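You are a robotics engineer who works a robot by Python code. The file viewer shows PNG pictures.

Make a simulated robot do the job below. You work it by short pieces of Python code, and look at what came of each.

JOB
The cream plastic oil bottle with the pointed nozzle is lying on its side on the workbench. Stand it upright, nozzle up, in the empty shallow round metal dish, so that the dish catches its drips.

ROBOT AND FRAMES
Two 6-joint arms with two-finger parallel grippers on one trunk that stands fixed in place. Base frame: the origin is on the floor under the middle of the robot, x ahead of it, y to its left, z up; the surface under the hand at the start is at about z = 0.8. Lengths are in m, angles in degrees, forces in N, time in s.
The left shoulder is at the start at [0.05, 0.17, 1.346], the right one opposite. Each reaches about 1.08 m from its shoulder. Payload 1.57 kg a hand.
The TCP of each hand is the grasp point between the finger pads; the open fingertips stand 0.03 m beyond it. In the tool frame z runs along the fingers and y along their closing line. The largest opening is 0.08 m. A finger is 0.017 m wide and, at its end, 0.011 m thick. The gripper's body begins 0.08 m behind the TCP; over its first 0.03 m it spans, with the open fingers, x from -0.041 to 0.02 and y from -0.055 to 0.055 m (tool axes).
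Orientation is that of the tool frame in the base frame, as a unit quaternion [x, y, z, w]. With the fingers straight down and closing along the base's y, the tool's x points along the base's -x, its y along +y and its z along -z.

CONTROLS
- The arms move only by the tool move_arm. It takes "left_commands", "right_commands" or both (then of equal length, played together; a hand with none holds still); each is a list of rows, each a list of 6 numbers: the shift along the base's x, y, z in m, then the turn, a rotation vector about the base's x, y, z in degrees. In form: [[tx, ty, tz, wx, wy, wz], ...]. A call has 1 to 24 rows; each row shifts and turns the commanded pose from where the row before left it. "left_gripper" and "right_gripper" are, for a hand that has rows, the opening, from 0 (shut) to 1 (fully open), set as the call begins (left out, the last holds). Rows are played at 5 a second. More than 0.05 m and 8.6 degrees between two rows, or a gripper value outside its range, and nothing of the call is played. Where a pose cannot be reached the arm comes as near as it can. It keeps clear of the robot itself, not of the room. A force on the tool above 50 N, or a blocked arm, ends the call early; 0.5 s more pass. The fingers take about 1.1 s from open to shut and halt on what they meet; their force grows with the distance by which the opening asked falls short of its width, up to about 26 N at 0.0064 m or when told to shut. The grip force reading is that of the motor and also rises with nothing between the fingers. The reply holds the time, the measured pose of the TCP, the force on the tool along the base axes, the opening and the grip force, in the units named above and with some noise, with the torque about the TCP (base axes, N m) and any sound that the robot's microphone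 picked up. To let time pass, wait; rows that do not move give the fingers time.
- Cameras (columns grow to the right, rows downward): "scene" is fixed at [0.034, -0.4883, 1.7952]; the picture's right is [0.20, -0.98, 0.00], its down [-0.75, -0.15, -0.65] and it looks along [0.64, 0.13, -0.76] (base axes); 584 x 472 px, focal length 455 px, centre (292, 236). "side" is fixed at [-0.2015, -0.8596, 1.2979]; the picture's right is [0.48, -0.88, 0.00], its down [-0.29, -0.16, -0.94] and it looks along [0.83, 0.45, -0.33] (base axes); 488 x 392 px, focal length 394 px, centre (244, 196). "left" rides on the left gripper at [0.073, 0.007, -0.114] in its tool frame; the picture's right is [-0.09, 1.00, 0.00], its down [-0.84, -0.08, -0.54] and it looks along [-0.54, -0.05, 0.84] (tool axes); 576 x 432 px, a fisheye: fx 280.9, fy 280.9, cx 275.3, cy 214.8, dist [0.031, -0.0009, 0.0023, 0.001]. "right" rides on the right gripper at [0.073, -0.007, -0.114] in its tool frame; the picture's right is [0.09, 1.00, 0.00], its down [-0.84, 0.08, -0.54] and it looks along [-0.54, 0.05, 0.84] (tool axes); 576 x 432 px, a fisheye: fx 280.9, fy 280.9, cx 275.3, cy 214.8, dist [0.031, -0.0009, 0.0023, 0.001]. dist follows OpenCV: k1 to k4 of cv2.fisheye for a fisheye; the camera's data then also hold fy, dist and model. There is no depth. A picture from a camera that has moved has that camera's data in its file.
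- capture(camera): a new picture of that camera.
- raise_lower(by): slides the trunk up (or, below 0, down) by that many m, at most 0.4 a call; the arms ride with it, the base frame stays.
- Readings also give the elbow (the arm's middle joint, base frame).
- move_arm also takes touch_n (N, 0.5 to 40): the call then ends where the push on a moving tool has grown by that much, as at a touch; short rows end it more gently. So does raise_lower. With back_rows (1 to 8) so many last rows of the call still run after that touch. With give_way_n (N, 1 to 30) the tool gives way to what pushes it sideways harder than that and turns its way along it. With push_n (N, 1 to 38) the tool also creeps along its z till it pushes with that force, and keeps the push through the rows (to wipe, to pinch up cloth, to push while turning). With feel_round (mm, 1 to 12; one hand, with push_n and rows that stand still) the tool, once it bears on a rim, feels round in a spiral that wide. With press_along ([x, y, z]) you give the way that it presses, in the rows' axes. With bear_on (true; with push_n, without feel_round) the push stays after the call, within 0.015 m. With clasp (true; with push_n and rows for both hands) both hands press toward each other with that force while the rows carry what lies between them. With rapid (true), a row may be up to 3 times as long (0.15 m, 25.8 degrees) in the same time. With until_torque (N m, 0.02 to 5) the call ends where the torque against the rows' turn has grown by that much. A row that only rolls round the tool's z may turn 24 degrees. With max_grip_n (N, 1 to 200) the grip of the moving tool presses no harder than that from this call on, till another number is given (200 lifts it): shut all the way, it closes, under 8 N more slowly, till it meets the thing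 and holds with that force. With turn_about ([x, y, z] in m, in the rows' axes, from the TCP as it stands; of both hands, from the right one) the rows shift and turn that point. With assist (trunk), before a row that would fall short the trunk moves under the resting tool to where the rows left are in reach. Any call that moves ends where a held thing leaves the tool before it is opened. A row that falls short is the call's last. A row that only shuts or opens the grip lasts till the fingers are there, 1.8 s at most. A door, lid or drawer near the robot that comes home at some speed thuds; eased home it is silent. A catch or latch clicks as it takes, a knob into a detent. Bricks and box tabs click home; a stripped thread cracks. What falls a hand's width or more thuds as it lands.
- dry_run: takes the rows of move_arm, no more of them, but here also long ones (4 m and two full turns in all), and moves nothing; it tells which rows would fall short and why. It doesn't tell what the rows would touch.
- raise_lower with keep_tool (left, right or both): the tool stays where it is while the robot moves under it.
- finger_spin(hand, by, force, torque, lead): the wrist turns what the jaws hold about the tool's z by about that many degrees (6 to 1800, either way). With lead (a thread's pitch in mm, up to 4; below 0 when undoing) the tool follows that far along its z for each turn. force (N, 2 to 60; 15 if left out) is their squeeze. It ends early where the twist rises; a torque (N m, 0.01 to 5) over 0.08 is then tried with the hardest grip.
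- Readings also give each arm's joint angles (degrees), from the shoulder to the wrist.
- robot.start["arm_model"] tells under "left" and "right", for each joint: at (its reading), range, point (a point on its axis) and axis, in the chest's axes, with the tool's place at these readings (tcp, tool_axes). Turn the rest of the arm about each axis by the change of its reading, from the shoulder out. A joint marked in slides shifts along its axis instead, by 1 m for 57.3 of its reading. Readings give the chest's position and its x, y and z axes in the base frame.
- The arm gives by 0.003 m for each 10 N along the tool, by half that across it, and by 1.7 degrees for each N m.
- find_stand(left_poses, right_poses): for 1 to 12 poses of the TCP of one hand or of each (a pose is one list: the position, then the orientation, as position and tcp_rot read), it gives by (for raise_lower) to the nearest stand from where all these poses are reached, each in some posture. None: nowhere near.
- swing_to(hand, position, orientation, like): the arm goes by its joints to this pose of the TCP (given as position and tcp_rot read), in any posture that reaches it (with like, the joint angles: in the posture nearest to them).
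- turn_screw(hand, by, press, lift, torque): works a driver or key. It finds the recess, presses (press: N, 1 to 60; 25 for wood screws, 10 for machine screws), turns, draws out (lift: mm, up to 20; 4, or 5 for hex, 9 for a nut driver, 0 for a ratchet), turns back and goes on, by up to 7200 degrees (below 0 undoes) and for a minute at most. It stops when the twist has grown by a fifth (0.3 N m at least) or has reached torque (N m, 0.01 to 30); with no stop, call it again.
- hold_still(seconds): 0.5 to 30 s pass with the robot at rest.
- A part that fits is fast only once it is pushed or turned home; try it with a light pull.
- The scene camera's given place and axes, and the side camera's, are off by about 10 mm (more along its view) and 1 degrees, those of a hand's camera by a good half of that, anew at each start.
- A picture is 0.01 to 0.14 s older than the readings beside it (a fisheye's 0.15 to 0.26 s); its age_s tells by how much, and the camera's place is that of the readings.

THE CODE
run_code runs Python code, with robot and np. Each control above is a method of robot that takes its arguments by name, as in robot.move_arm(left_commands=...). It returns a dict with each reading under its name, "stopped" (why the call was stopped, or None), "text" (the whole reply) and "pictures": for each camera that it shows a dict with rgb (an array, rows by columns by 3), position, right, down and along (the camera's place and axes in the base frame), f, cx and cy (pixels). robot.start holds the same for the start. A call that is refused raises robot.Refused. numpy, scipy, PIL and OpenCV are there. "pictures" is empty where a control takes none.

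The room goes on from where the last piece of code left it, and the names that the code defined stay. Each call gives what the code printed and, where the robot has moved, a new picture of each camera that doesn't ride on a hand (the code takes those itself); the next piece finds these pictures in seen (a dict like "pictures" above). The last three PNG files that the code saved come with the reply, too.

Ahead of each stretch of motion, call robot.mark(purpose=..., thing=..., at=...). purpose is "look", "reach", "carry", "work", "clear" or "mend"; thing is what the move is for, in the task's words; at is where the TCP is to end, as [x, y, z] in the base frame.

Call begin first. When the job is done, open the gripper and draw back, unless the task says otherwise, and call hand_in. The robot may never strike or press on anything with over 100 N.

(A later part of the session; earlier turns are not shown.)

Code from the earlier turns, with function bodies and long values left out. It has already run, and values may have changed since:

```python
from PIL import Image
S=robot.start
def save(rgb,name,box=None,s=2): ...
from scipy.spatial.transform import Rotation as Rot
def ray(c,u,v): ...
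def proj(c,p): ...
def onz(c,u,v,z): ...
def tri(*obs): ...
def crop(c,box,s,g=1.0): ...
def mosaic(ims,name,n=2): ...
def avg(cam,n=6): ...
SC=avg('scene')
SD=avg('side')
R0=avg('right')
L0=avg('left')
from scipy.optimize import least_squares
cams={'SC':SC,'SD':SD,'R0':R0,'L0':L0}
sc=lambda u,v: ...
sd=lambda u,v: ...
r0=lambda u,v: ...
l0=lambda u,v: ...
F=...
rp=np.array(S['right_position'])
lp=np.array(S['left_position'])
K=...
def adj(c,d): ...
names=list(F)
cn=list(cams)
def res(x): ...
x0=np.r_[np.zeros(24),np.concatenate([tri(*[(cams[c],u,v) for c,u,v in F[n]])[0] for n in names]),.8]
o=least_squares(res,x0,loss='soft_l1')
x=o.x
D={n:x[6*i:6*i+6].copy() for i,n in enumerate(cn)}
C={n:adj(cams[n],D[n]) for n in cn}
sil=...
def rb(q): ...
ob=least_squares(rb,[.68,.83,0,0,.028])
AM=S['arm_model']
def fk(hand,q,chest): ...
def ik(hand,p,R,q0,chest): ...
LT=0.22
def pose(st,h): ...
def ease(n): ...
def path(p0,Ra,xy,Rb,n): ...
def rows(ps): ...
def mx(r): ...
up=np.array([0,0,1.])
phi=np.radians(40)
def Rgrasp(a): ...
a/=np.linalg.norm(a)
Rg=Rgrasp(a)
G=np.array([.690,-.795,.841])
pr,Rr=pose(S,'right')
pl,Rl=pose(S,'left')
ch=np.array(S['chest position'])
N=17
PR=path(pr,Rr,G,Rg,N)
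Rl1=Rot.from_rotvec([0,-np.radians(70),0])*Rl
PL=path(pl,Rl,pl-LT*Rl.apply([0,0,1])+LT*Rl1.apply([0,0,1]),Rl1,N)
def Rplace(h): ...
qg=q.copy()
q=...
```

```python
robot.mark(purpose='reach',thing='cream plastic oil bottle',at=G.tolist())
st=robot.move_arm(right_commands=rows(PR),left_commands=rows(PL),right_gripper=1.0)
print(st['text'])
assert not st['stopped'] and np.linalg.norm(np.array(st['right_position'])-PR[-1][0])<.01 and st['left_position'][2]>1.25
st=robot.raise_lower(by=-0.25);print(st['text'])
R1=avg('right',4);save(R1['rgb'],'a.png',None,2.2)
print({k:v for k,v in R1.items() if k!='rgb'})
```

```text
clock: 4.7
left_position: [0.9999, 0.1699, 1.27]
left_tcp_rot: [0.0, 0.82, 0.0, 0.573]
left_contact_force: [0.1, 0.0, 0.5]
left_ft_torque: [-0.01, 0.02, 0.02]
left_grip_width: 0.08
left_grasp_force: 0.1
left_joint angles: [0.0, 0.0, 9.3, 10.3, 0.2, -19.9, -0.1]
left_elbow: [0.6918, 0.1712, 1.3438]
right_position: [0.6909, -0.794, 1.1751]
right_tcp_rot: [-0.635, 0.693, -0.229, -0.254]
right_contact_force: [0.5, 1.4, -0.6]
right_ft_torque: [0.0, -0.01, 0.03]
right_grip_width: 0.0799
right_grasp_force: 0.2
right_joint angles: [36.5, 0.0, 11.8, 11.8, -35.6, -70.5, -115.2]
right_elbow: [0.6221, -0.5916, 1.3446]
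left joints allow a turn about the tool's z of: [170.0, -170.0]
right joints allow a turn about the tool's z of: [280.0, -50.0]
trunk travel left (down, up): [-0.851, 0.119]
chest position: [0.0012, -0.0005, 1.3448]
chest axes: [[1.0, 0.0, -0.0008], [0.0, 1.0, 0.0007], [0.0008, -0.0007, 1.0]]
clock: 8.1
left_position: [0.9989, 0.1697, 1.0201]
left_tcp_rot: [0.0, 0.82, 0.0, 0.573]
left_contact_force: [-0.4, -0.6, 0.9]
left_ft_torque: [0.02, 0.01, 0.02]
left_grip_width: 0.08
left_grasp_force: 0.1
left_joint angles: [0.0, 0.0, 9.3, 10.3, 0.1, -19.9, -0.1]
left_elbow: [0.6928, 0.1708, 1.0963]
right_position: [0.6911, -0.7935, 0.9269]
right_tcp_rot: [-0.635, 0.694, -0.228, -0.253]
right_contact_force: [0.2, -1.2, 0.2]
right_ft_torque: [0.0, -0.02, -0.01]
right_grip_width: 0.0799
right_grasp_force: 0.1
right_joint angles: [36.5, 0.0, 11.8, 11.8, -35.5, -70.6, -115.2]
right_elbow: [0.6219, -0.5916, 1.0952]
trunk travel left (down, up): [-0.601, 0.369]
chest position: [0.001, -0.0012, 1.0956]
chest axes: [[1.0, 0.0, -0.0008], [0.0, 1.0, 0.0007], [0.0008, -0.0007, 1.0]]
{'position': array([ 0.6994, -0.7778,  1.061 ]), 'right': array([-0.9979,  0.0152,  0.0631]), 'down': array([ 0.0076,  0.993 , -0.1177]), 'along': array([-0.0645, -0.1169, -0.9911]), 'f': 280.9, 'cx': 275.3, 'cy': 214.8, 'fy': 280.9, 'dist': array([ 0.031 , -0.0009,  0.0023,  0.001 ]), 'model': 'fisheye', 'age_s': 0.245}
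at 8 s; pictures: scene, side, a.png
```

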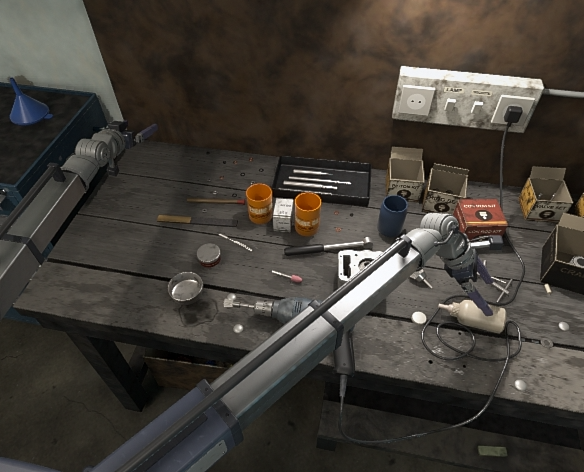

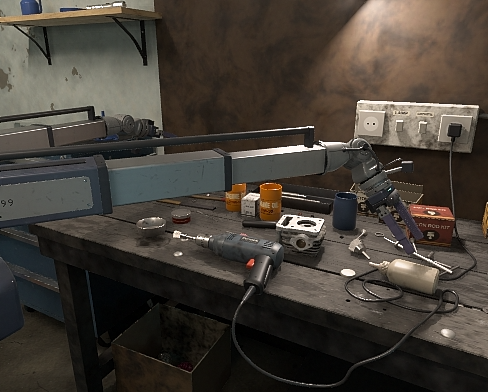

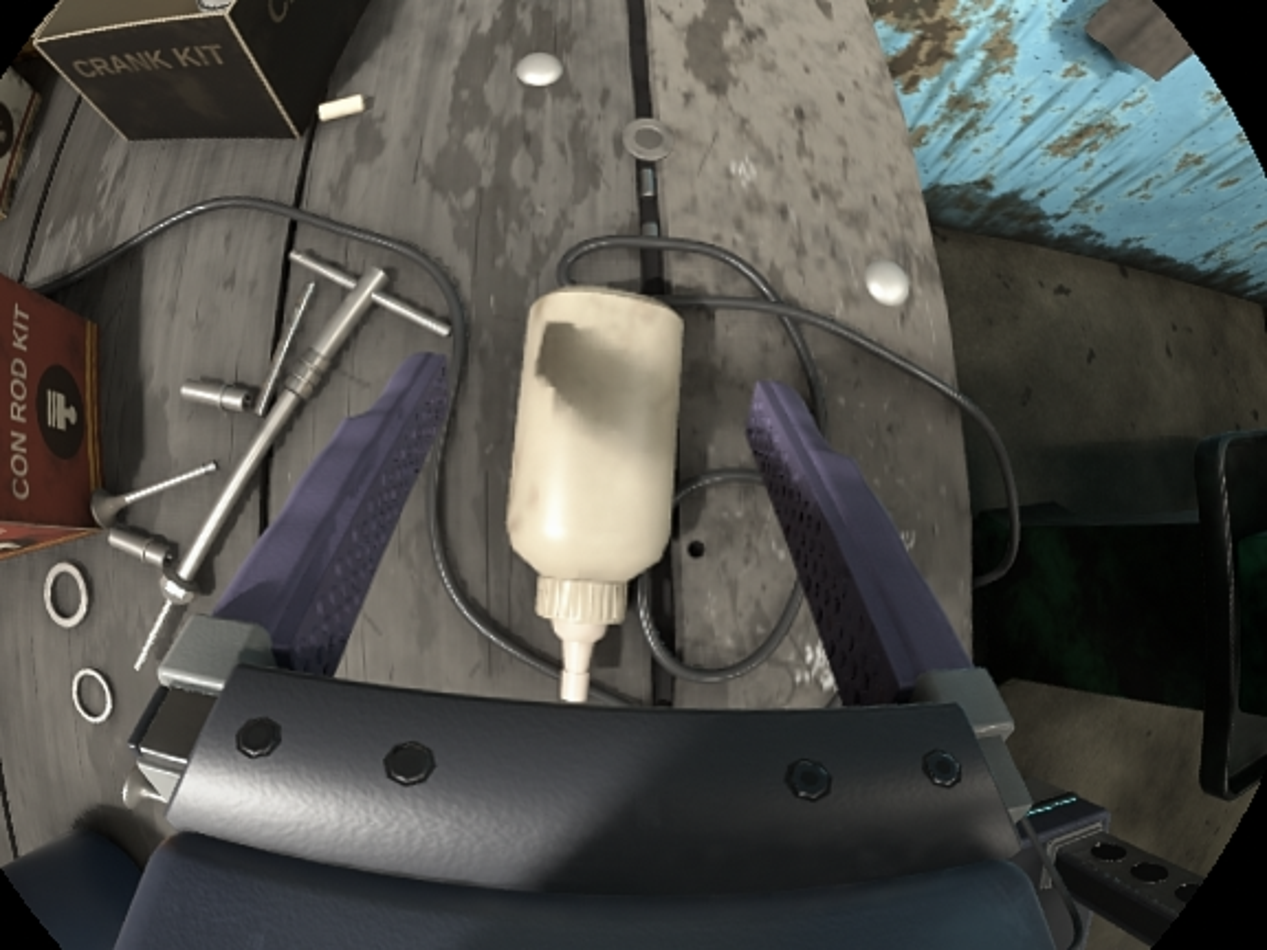

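```python
p1,Rt1=pose(st,'right')
r1=lambda u,v:('R1',u/2.2,v/2.2)
cams['R1']=R1
F['bD'].append(r1(539,69));F['bC'].append(r1(887,284));F['h1'].append(r1(696,549));F['w1'].append(r1(92,696));F['w2'].append(r1(66,595))
F['w3']=[r1(648,139),r0(173,397),sc(1311,823)]
F['chalk']=[r1(341,108),r0(192,537),sc(1314,692)]
def camR(c): return np.c_[c['right'],c['down'],c['along']]
def radj(c,d):
    Q=camR(c)@np.linalg.inv(camR(R0));return adj(c,np.r_[Q@d[:3],Q@d[3:]])
def getC(x):
    C={n:adj(cams[n],x[6*i:6*i+6]) for i,n in enumerate(cn)}
    for n in cams:
        if n not in cn: C[n]=radj(cams[n],x[12:18])
    return C
def res(x):
    C=getC(x);r=[]
    for i,n in enumerate(cn):
        s=1 if n[0]=='S' else .55
        r+=list(x[6*i:6*i+3]/(.007*s))+list(x[6*i+3:6*i+6]/np.radians(.65*s))
    for j,n in enumerate(names):
        p=x[24+3*j:27+3*j]
        for c,u,v in F[n]: r+=list((proj(C[c],p)[0]-[u,v])/.6)
        if n[0]=='h': r.append((p[2]-x[-1])/.001)
        if n in('w1','w2','w3','bA','bB','bC','bD'): r.append((p[2]-x[-1]-.0015)/.0015)
    for p,ob in K:
        for c,u,v in ob: r+=list((proj(C[c],p)[0]-[u,v])/(1. if c[0]=='S' else 2))
    return np.array(r)
def bundle():
    global names,C,x
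    names=list(F)
    x0=np.r_[np.zeros(24),np.concatenate([tri(*[(cams[c],u,v) for c,u,v in F[n]])[0] for n in names]),.8]
    o=least_squares(res,x0,loss='soft_l1');x=o.x;C=getC(x)
    print(o.cost,len(o.fun),np.abs(o.fun).max(),'table',x[-1],'dish',x[24:27])
    for i,n in enumerate(cn): print(n,x[6*i:6*i+3],np.degrees(x[6*i+3:6*i+6]))
bundle()
sil+=[r1(527,320),r1(517,420),r1(508,520),r1(682,330),r1(678,430),r1(671,525)]*2
ob=least_squares(rb,[.68,.83,0,0,.028]);print(ob.x,ob.fun)
zb=ob.x[1];rad=ob.x[4]
print('tip',onz(C['R1'],573/2.2,700/2.2,zb),'cap',onz(C['R1'],582/2.2,580/2.2,zb+.016),'base',onz(C['R1'],605/2.2,288/2.2,zb+rad-.003),'shoulder',onz(C['R1'],508/2.2,535/2.2,zb))
for u,v in[(460,350),(447,420),(436,480),(720,478),(680,500),(810,370)]: print('lead',onz(C['R1'],u/2.2,v/2.2,x[-1]+.003))
print(Rt1.as_matrix(),p1)
```

```text
12.33359084247594 181 1.4601451803749959 table 0.801741114634659 dish [ 0.6291 -0.0768  0.8323]
SC [0.0053 0.0082 0.0075] [ 0.3878  0.1787 -0.3963]
SD [-0.0011  0.0019  0.0042] [ 0.234  -0.0209  0.0365]
R0 [0.0056 0.002  0.0031] [ 0.192   0.2823 -0.083 ]
L0 [0.0005 0.0056 0.0004] [-0.054   0.0555  0.2304]
[0.6852 0.8279 0.0918 0.0099 0.0308] [ 1.7007  0.9328  0.1263  0.3723  1.0138  0.9922 -0.9303 -0.8678 -1.4481
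 -0.1779 -0.1275 -0.7895 -0.6062 -0.4176  1.2281  0.8418 -0.0602 -0.3745
 -0.4878  0.027   0.2771 -0.3032 -0.0602 -0.3745 -0.4878  0.027   0.2771
 -0.3032]
tip [ 0.6962 -0.7137  0.8279] cap [ 0.6923 -0.7603  0.8439] base [ 0.6832 -0.8626  0.8557] shoulder [ 0.7194 -0.7766  0.8279]
lead [ 0.7429 -0.8568  0.8047]
lead [ 0.7476 -0.8258  0.8047]
lead [ 0.7519 -0.8002  0.8047]
lead [ 0.632  -0.7998  0.8047]
lead [ 0.6497 -0.7907  0.8047]
lead [ 0.5867 -0.8486  0.8047]
[[-0.0663 -0.9959 -0.0616]
 [-0.7654  0.0904 -0.6372]
 [ 0.6402  0.0048 -0.7682]] [ 0.6911 -0.7935  0.9269]
at 8 s; pictures: none, as the robot has not moved
```

```python
robot.mark(purpose='reach',thing='cream plastic oil bottle',at=[.691,-.7935,.841])
st=robot.raise_lower(by=-0.086,touch_n=7);print(st['text'])
if not st['stopped'] and st['right_position'][2]<.846:
    st=robot.move_arm(right_commands=[[0]*6],right_gripper=0.0,max_grip_n=14);print(st['text'])
R2=avg('right',4);save(R2['rgb'],'a.png',None,2.2);st2=st
SD2=avg('side',4);save(SD2['rgb'],'b.png',(335,190,475,325),7)
```

```text
clock: 14.0
left_position: [0.9993, 0.1691, 0.9339]
left_tcp_rot: [0.0, 0.82, 0.0, 0.572]
left_contact_force: [0.0, 0.9, 0.1]
left_ft_torque: [0.02, 0.0, 0.0]
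left_grip_width: 0.08
left_grasp_force: 0.0
left_joint angles: [0.0, 0.0, 9.3, 10.3, 0.1, -20.0, 0.0]
left_elbow: [0.691, 0.1672, 1.0119]
right_position: [0.69, -0.7938, 0.8413]
right_tcp_rot: [-0.635, 0.694, -0.228, -0.253]
right_contact_force: [-0.8, -0.4, 0.1]
right_ft_torque: [0.01, 0.02, -0.02]
right_grip_width: 0.0799
right_grasp_force: 0.0
right_joint angles: [36.5, 0.0, 11.8, 11.8, -35.5, -70.5, -115.3]
right_elbow: [0.6235, -0.5933, 1.0105]
trunk travel left (down, up): [-0.515, 0.455]
chest position: [0.0004, -0.0006, 1.0099]
chest axes: [[1.0, 0.0, -0.0008], [0.0, 1.0, 0.0007], [0.0008, -0.0007, 1.0]]
clock: 16.4
left_position: [0.9992, 0.1692, 0.934]
left_tcp_rot: [-0.001, 0.82, 0.0, 0.572]
left_contact_force: [-0.4, 0.3, -0.3]
left_mean force: [0.01, -0.09, -0.09]
left_ft_torque: [-0.02, 0.0, 0.03]
left_grip_width: 0.08
left_grasp_force: 0.1
left_joint angles: [0.0, 0.0, 9.3, 10.3, 0.1, -20.0, 0.0]
left_elbow: [0.691, 0.1672, 1.0119]
right_position: [0.6905, -0.7938, 0.8411]
right_tcp_rot: [-0.635, 0.694, -0.228, -0.251]
right_contact_force: [-0.2, 1.4, 0.8]
right_mean force: [0.31, -0.02, 0.07]
right_ft_torque: [0.01, 0.01, 0.0]
right_grip_width: 0.0513
right_grasp_force: 9.7
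right_joint angles: [36.6, 0.0, 11.8, 11.8, -35.3, -70.5, -115.3]
right_elbow: [0.6235, -0.5933, 1.0105]
right joints allow a turn about the tool's z of: [280.0, -50.0]
trunk travel left (down, up): [-0.515, 0.455]
chest position: [0.0003, -0.0005, 1.0099]
chest axes: [[1.0, 0.0, -0.0008], [0.0, 1.0, 0.0006], [0.0008, -0.0006, 1.0]]
at 16 s; pictures: scene, side, a.png, b.png
```

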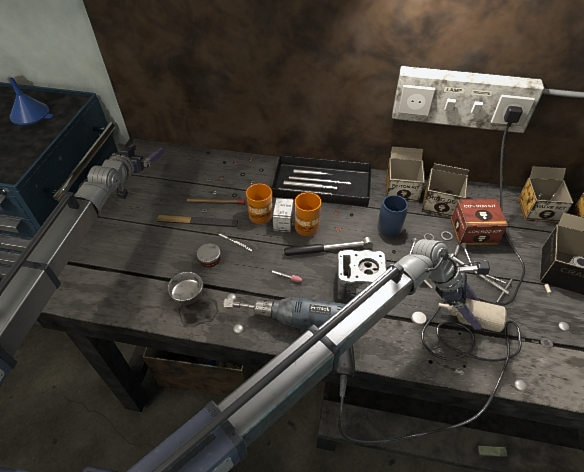

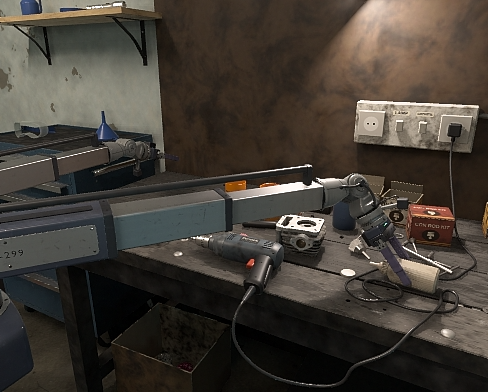

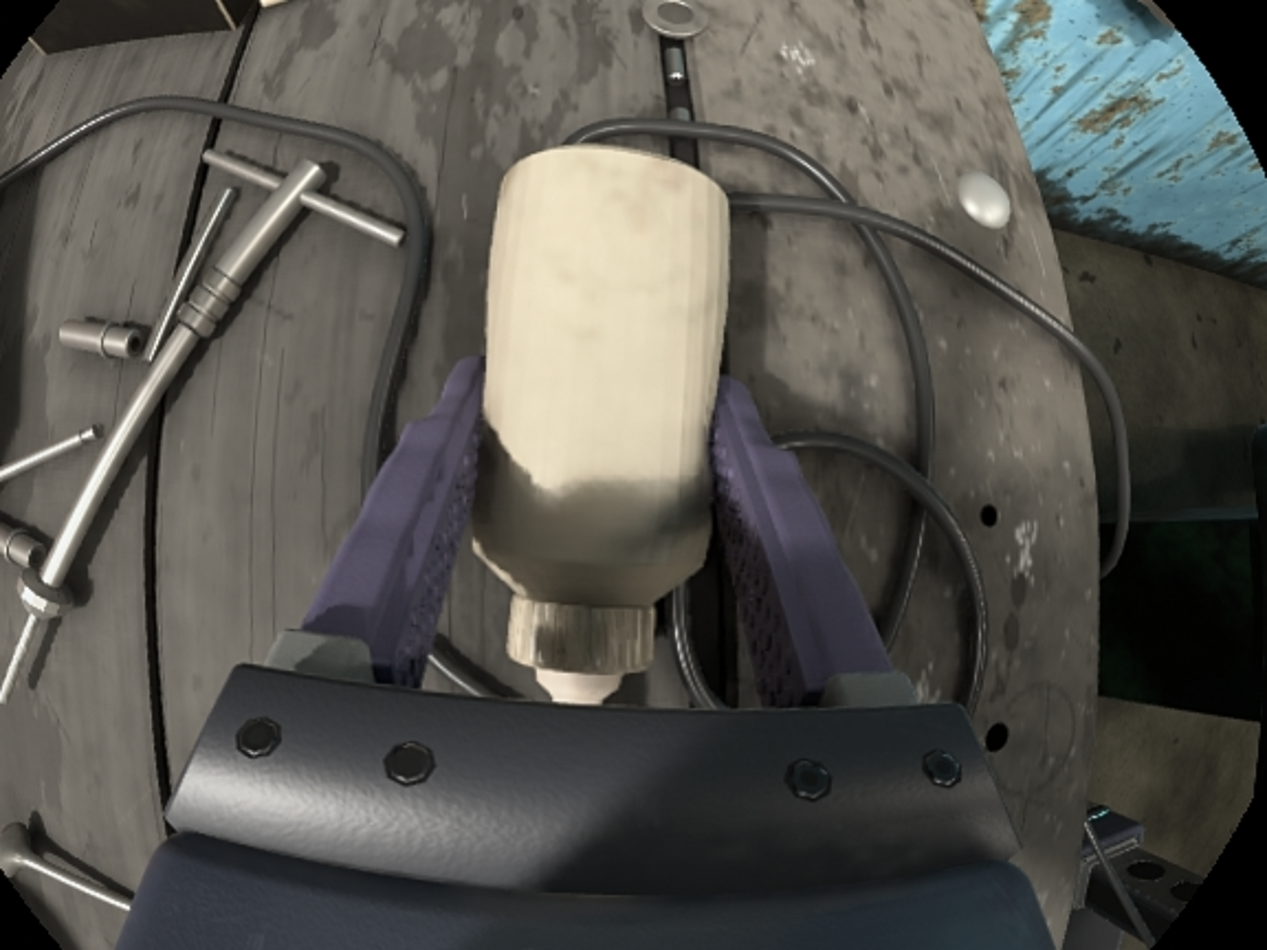

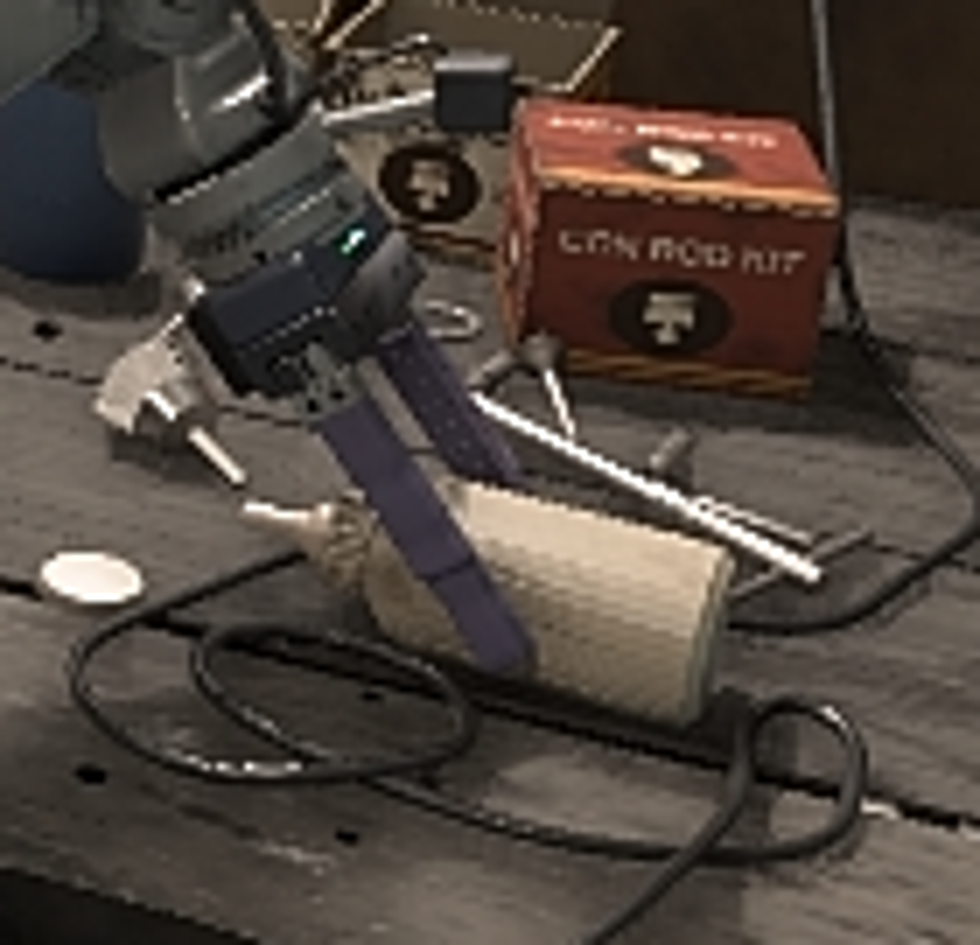

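```python
r=robot.capture(camera='side');print(r['text']);print([k for k in r])
SD3=avg('side',6);SC3=avg('scene',6);R3=avg('right',2)
mosaic([crop(SD,(345,245,405,295),10,.8),crop(SD3,(345,245,405,295),10,.8),crop(SC,(415,285,475,335),10,.8),crop(SC3,(415,285,475,335),10,.8)],'a.png')
mosaic([crop(R2,(170,50,380,330),3),crop(R3,(170,50,380,330),3)],'b.png')
```

```text
taken
['stopped', 'text', 'taken', 'pictures']
at 16 s; pictures: a.png, b.png
```

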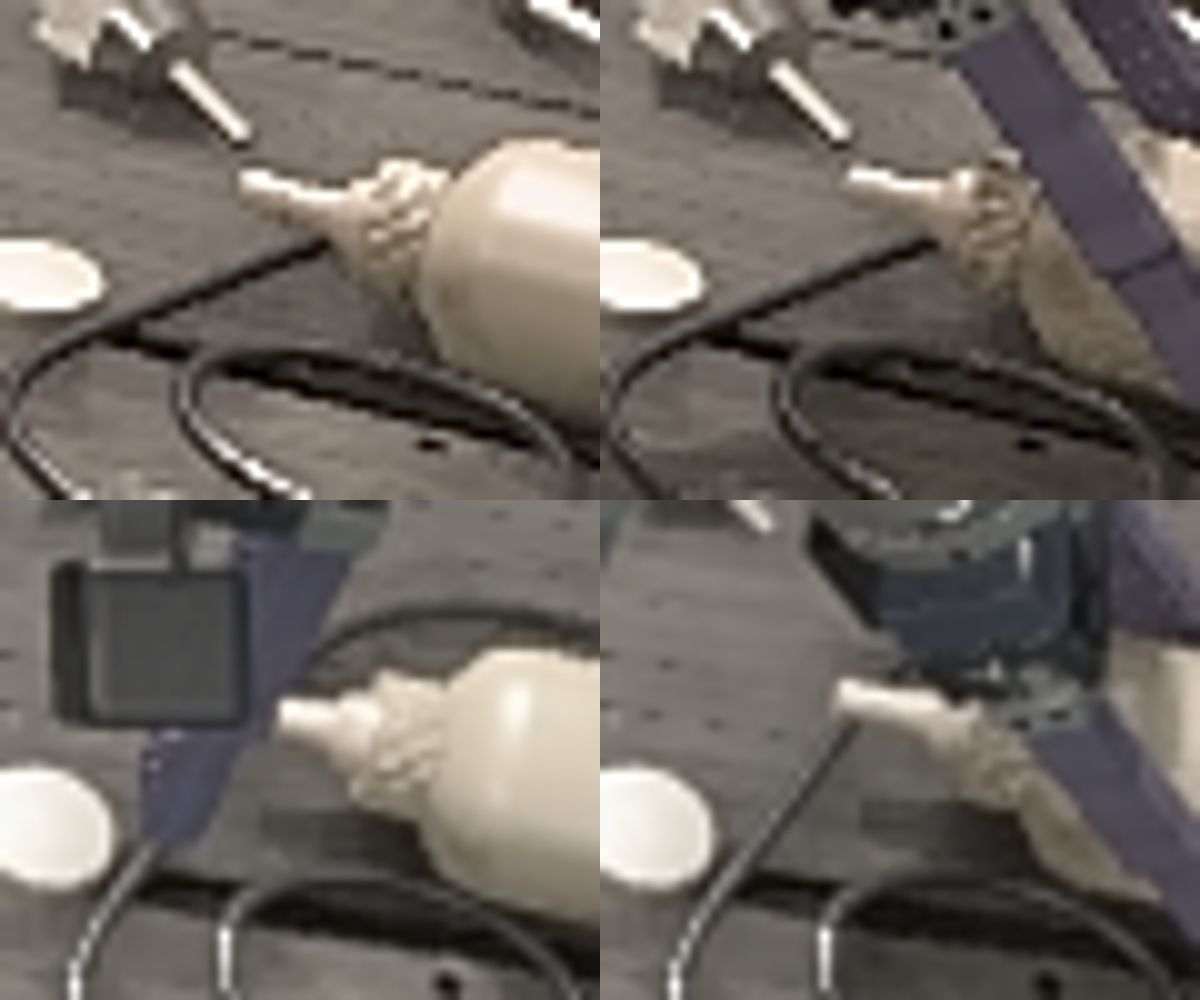

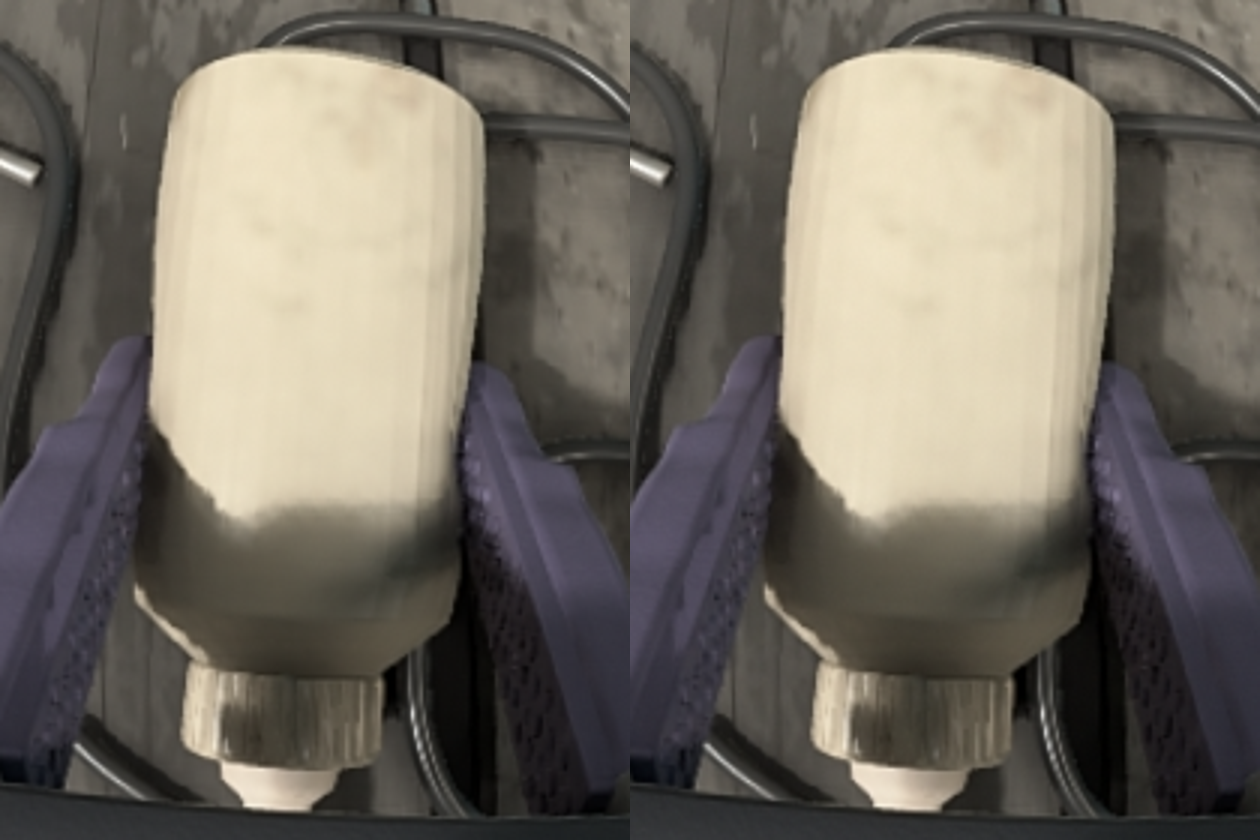

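```python
robot.mark(purpose='carry',thing='cream plastic oil bottle',at=[.619,-.078,.875])
st=robot.raise_lower(by=0.16);print(st['text'])
R4=avg('right',4);SD4=avg('side',4);SC4=avg('scene',4);st4=st
save(R4['rgb'],'a.png',None,2.2)
save(SD4['rgb'],'b.png',(335,130,475,325),6)
save(SC4['rgb'],'c.png',(400,220,560,370),7)
```

```text
clock: 18.7
left_position: [0.9997, 0.1695, 1.0931]
left_tcp_rot: [0.0, 0.82, 0.0, 0.573]
left_contact_force: [-0.3, -0.2, -0.9]
left_ft_torque: [-0.02, -0.03, -0.01]
left_grip_width: 0.08
left_grasp_force: 0.0
left_joint angles: [0.0, 0.0, 9.3, 10.3, 0.0, -20.0, 0.0]
left_elbow: [0.6912, 0.1669, 1.1702]
right_position: [0.6911, -0.7927, 0.9985]
right_tcp_rot: [-0.635, 0.693, -0.23, -0.251]
right_contact_force: [0.0, 0.7, -0.7]
right_ft_torque: [-0.01, 0.0, 0.02]
right_grip_width: 0.0489
right_grasp_force: 11.7
right_joint angles: [36.5, 0.0, 11.8, 11.8, -35.5, -70.3, -115.1]
right_elbow: [0.619, -0.5963, 1.1683]
trunk travel left (down, up): [-0.675, 0.295]
chest position: [0.0006, -0.0018, 1.1692]
chest axes: [[1.0, 0.0, -0.001], [0.0, 1.0, 0.0008], [0.001, -0.0008, 1.0]]
at 19 s; pictures: scene, side, a.png, b.png, c.png
```

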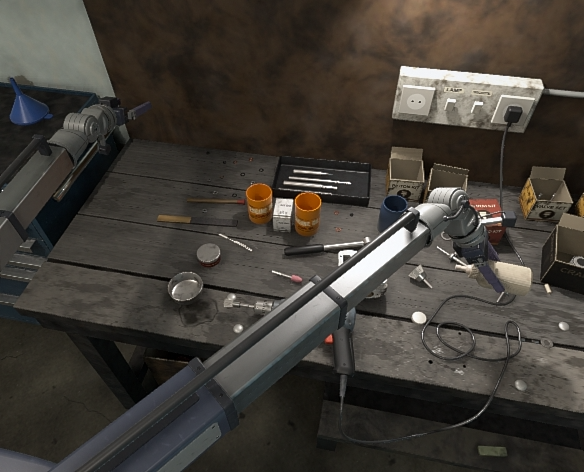

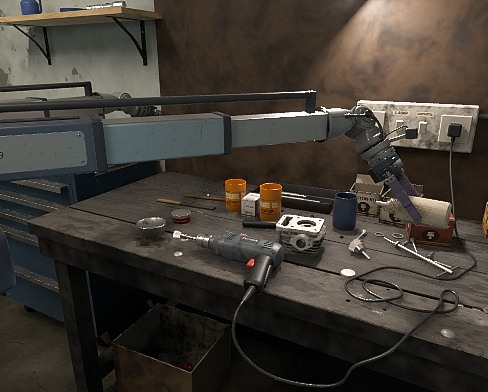

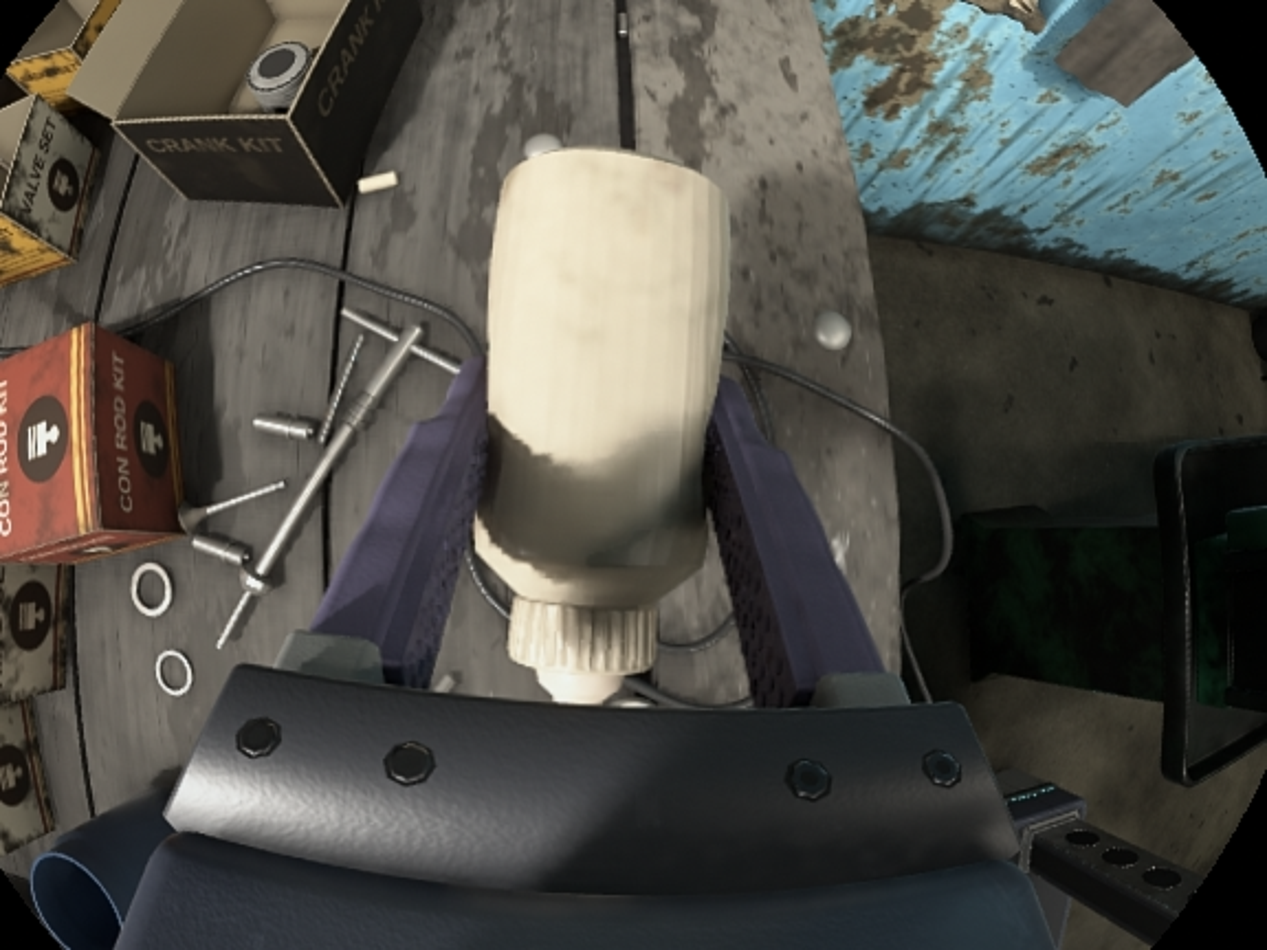

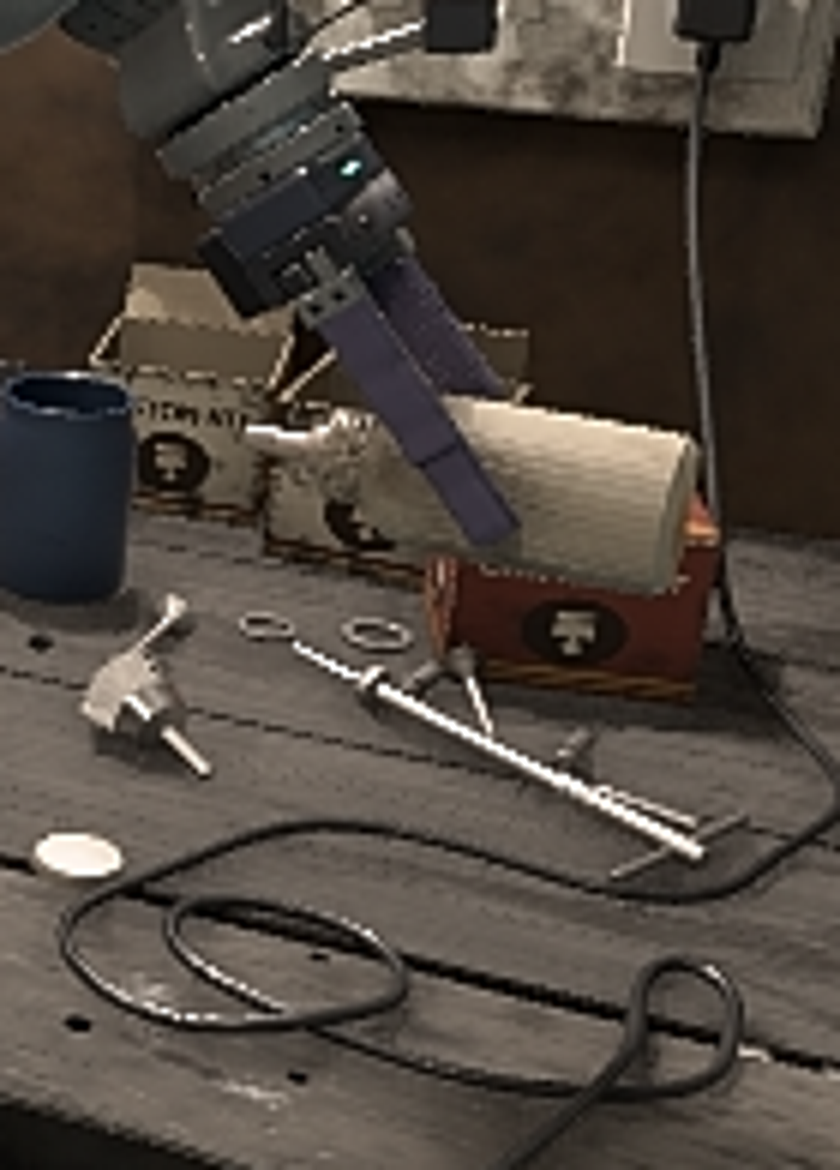

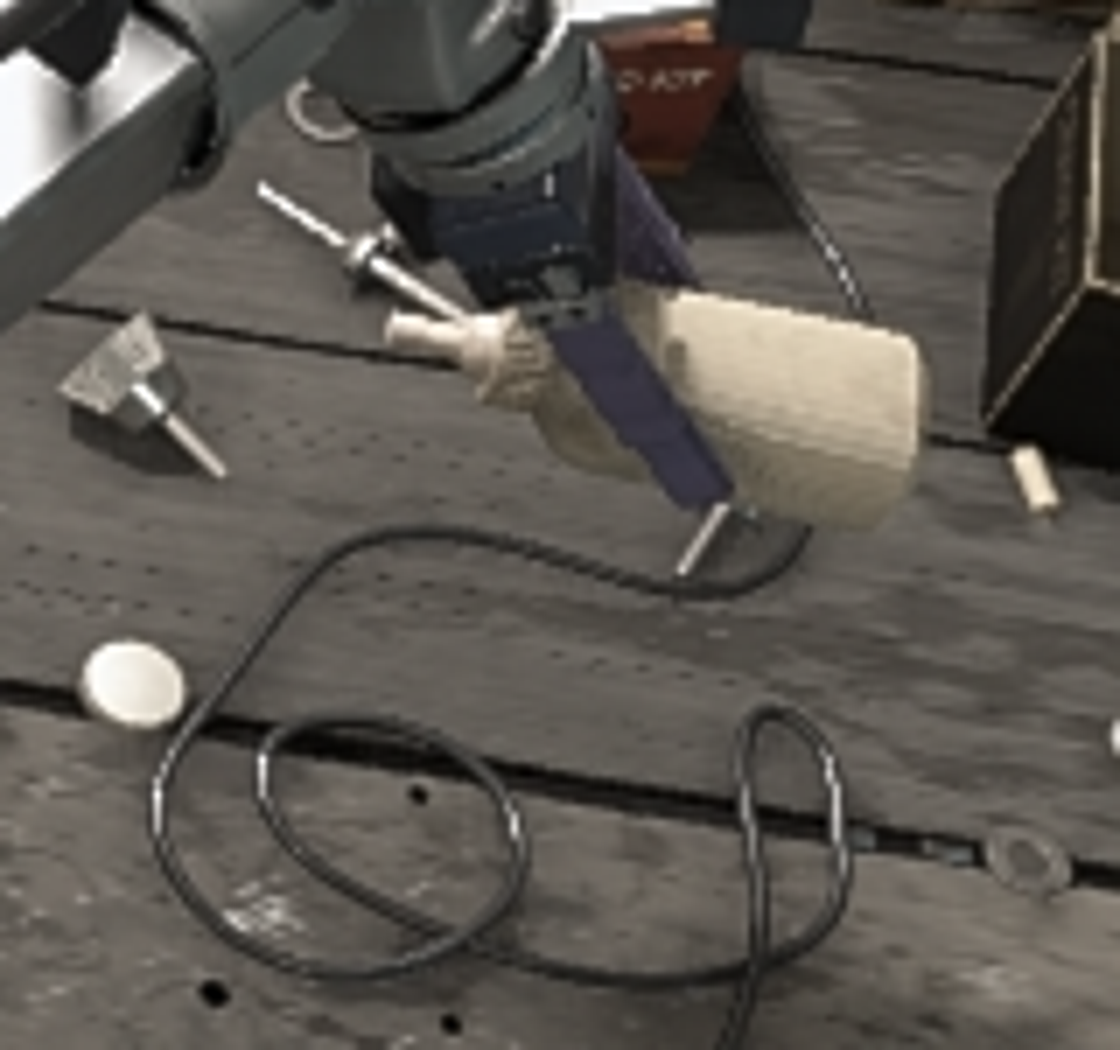

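```python
pg,Rgr=pose(st2,'right')
a_t=np.array([-np.cos(phi),0,-np.sin(phi)])
print('axis in tool',Rgr.inv().apply(a),a_t)
b_t=Rg.inv().apply(np.array([0,0,-.0105])-.0705*a);print(b_t)
dish=np.array([.629,-.077,.803])
Rp=Rplace(-8);Tp=dish-Rp.apply(b_t);print(Tp)
p4,Rr4=pose(st4,'right');ch=np.array(st4['chest position'])
q0=ik('right',p4,Rr4,np.array(st4['right_joint angles']),ch);q1=ik('right',Tp,Rp,np.array([-15,0,1,1,-20,-45,30]),ch);print(q0,q1)
PC=[fk('right',q0+(q1-q0)*s,ch) for s in ease(24)]
print(PC[0][0]-p4)
for p,R in PC[::2]: print(p,'base',p+R.apply(b_t),'axis',R.apply(a_t))
RC=rows(PC);print(mx(RC))
print(robot.dry_run(right_commands=RC)['text'])
```

```text
axis in tool [-0.77   -0.0002 -0.638 ] [-0.766   0.     -0.6428]
[ 0.0473 -0.      0.0534]
[ 0.6186 -0.0755  0.8735]
[  36.379     0.       11.7925   11.7925  -35.4279  -70.5671 -115.1266] [-16.4738   0.       0.5449   0.5449 -26.2334 -45.8206  35.2934]
[0.     0.     0.0032]
[ 0.6911 -0.7927  1.0017] base [ 0.685  -0.8629  0.991 ] axis [0.0872 0.9962 0.0031]
[ 0.7052 -0.7587  1.002 ] base [ 0.6975 -0.8287  0.9911] axis [0.122  0.9925 0.0054]
[ 0.7237 -0.706   1.0026] base [ 0.7137 -0.7756  0.9905] axis [0.1738 0.9845 0.0253]
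[ 0.7416 -0.6385  1.0036] base [ 0.7292 -0.707   0.9883] axis [0.2327 0.9694 0.0786]
[ 0.7545 -0.5603  1.0051] base [ 0.7403 -0.6268  0.984 ] axis [0.2842 0.9425 0.1756]
[ 0.7591 -0.4763  1.0073] base [ 0.7446 -0.5395  0.9776] axis [0.3124 0.8961 0.3153]
[ 0.7537 -0.3918  1.01  ] base [ 0.7409 -0.4495  0.9702] axis [0.3065 0.8203 0.4828]
[ 0.7386 -0.3114  1.0132] base [ 0.7295 -0.3613  0.9631] axis [0.2665 0.7085 0.6534]
[ 0.7156 -0.2394  1.0168] base [ 0.7115 -0.2792  0.9578] axis [0.2033 0.5629 0.8012]
[ 0.6881 -0.1786  1.0205] base [ 0.6891 -0.207   0.9551] axis [0.1335 0.3969 0.9081]
[ 0.6601 -0.1307  1.0239] base [ 0.6654 -0.148   0.955 ] axis [0.0719 0.2327 0.9699]
[ 0.6356 -0.0964  1.0268] base [ 0.6441 -0.1042  0.9565] axis [0.0267 0.0937 0.9952]
[ 0.6186 -0.0755  1.0288] base [ 0.629  -0.077   0.9583] axis [-0.  0.  1.]
(np.float64(0.04257291661353431), np.float64(7.265718452345457))
right hand would fall short: row 16, 21 (row 16: the arm can't take that pose from this posture; short by 0.038 m and 7.0 degrees; another posture of the arm reaches the last pose; with assist the robot looks for a place from which the rows are in reach)
at 19 s; pictures: scene, side
```

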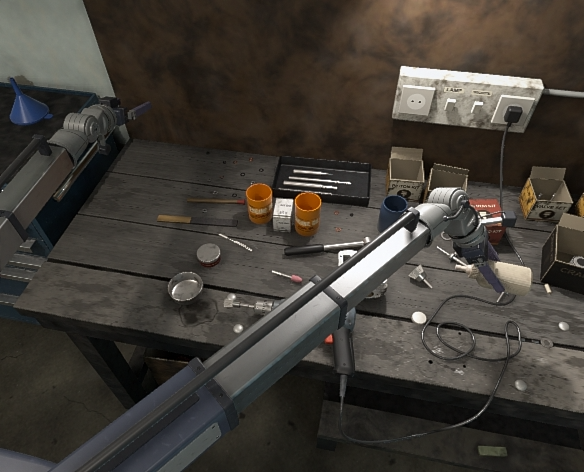

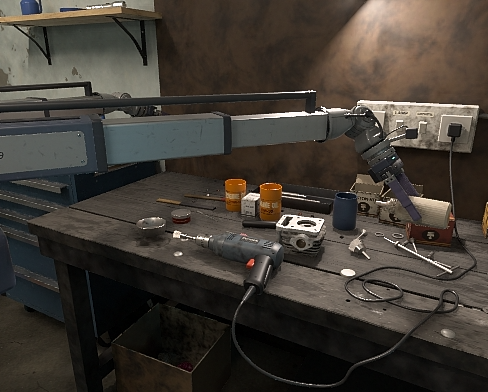

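```python
def jpath(q0,q1,n,bump=0,dz=0):
    out=[]
    for s in ease(n):
        q=q0+(q1-q0)*s;q[4]+=bump*np.sin(np.pi*s)
        p,R=fk('right',q,ch);out.append((p+[0,0,dz*s],R))
    return out
for bump in(0,15):
  for dz in(-.002,-.001,0,.001,.002):
    PC=jpath(q0,q1,24,bump,dz);print(bump,dz,mx(rows(PC)),robot.dry_run(right_commands=rows(PC))['text'][:150])
for p,R in PC[::2]: print(p,'base',p+R.apply(b_t),'axis',R.apply(a_t))
```

```text
0 -0.002 (np.float64(0.04256974280733059), np.float64(7.265718452345457)) every row is in reach
0 -0.001 (np.float64(0.04257129479031377), np.float64(7.265718452345457)) right hand would fall short: row 16 (row 16: the arm can't take that pose from this posture; short by 0.013 m and 2.0 degrees; another posture of the 
0 0 (np.float64(0.04257291661353431), np.float64(7.265718452345457)) right hand would fall short: row 16, 21 (row 16: the arm can't take that pose from this posture; short by 0.038 m and 7.0 degrees; another posture of 
0 0.001 (np.float64(0.042574608269010786), np.float64(7.265718452345457)) right hand would fall short: row 14 (row 14: the arm can't take that pose from this posture; short by 0.01 m and 2.0 degrees; another posture of the a
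0 0.002 (np.float64(0.04257636974841943), np.float64(7.265718452345457)) right hand would fall short: row 14, 16, 21 (row 14: the arm can't take that pose from this posture; short by 0.029 m and 5.0 degrees; no clear postur
15 -0.002 (np.float64(0.046140677010741954), np.float64(7.275034078198568)) every row is in reach
15 -0.001 (np.float64(0.046140493853712244), np.float64(7.275034078198568)) right hand would fall short: row 16 (row 16: the arm can't take that pose from this posture; short by 0.012 m and 2.0 degrees; another posture of the 
15 0 (np.float64(0.04614036869025647), np.float64(7.275034078198568)) right hand would fall short: row 16 (row 16: the arm can't take that pose from this posture; short by 0.023 m and 4.0 degrees; another posture of the 
15 0.001 (np.float64(0.0461403015208466), np.float64(7.275034078198568)) right hand would fall short: row 14 (row 14: the arm can't take that pose from this posture; short by 0.019 m and 3.0 degrees; another posture of the 
15 0.002 (np.float64(0.04614029234573589), np.float64(7.275034078198568)) right hand would fall short: row 14 (row 14: the arm can't take that pose from this posture; short by 0.029 m and 5.0 degrees; no clear posture reache
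[ 0.6911 -0.7927  1.0017] base [ 0.685  -0.8629  0.991 ] axis [0.0872 0.9962 0.0031]
[ 0.7085 -0.7538  0.9981] base [ 0.7011 -0.8235  0.9851] axis [0.1216 0.9919 0.036 ]
[ 0.7313 -0.6933  0.9935] base [ 0.722  -0.7617  0.976 ] axis [0.1709 0.9796 0.1055]
[ 0.753  -0.6156  0.9895] base [ 0.7419 -0.6814  0.9646] axis [0.2229 0.9498 0.2196]
[ 0.7676 -0.5269  0.9875] base [ 0.7554 -0.5882  0.9531] axis [0.2637 0.8903 0.3712]
[ 0.7708 -0.4351  0.9882] base [ 0.7587 -0.4894  0.9437] axis [0.2836 0.7946 0.5368]
[ 0.7615 -0.3476  0.9916] base [ 0.7508 -0.3933  0.9379] axis [0.2797 0.6684 0.6892]
[ 0.7416 -0.2704  0.9972] base [ 0.7335 -0.3066  0.9363] axis [0.2532 0.5277 0.8108]
[ 0.7148 -0.2065  1.0042] base [ 0.7104 -0.2335  0.9384] axis [0.2075 0.3887 0.8977]
[ 0.6856 -0.156   1.0121] base [ 0.6855 -0.1747  0.9433] axis [0.1489 0.2612 0.9537]
[ 0.6576 -0.1181  1.0198] base [ 0.6619 -0.1295  0.9496] axis [0.0877 0.1501 0.9848]
[ 0.6344 -0.0916  1.0264] base [ 0.6423 -0.097   0.9557] axis [0.0351 0.0605 0.9976]
[ 0.6186 -0.0755  1.0308] base [ 0.629  -0.077   0.9603] axis [-0.  0.  1.]
at 19 s; pictures: scene, side
```

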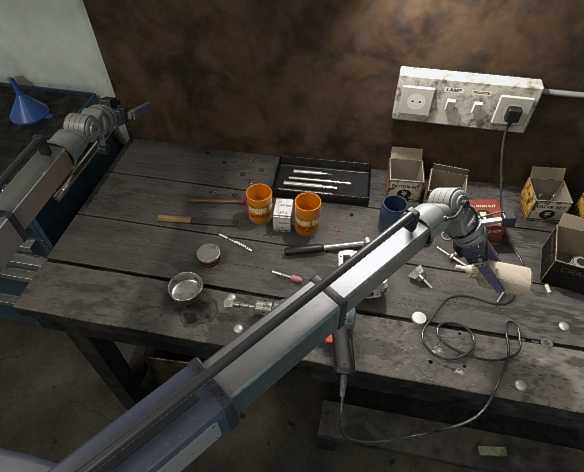

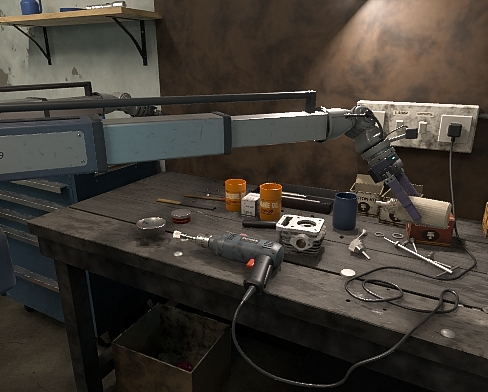

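```python
ok={dz:robot.dry_run(right_commands=rows(jpath(q0,q1,24,8,dz)))['text'].startswith('every') for dz in(-.002,-.0025,-.003,-.004,-.005)};print(ok)
dz=-.003 if ok[-.003] and ok[-.004] else -.0025
assert ok[dz]
PC=jpath(q0,q1,24,8,dz)
robot.mark(purpose='carry',thing='cream plastic oil bottle',at=Tp.tolist())
st=robot.move_arm(right_commands=rows(PC),max_grip_n=9);print(st['text'])
R5=avg('right',4);SD5=avg('side',4);SC5=avg('scene',4);st5=st
save(R5['rgb'],'a.png',None,2.2)
save(SD5['rgb'],'b.png',(70,90,230,260),6)
save(SC5['rgb'],'c.png',(90,180,250,330),7)
```

```text
{-0.002: True, -0.0025: True, -0.003: True, -0.004: True, -0.005: False}
clock: 23.7
left_position: [0.999, 0.1718, 1.0947]
left_tcp_rot: [-0.001, 0.82, 0.0, 0.573]
left_contact_force: [0.1, 0.2, 0.1]
left_ft_torque: [-0.02, 0.02, -0.01]
left_grip_width: 0.08
left_grasp_force: 0.0
left_joint angles: [0.0, 0.0, 9.3, 10.3, 0.2, -19.9, -0.1]
left_elbow: [0.6912, 0.1669, 1.1702]
right_position: [0.6286, -0.0904, 1.0246]
right_tcp_rot: [0.043, 0.91, -0.051, 0.41]
right_contact_force: [0.0, 0.8, -0.3]
right_ft_torque: [-0.02, 0.02, 0.0]
right_grip_width: 0.05
right_grasp_force: 10.4
right_joint angles: [-14.5, 0.0, 0.8, 0.8, -25.1, -46.6, 30.0]
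right_elbow: [0.367, -0.088, 1.1716]
right hand out of reach, approached as far as the arm can: row 23 (row 23: the arm can't take that pose from this posture; short by 0.007 m and 1.0 degrees)
right joints allow a turn about the tool's z of: [140.0, -200.0]
trunk travel left (down, up): [-0.675, 0.295]
chest position: [0.0007, 0.0006, 1.1686]
chest axes: [[1.0, 0.0, -0.0006], [0.0, 1.0, -0.0001], [0.0006, 0.0001, 1.0]]
at 24 s; pictures: scene, side, a.png, b.png, c.png
```

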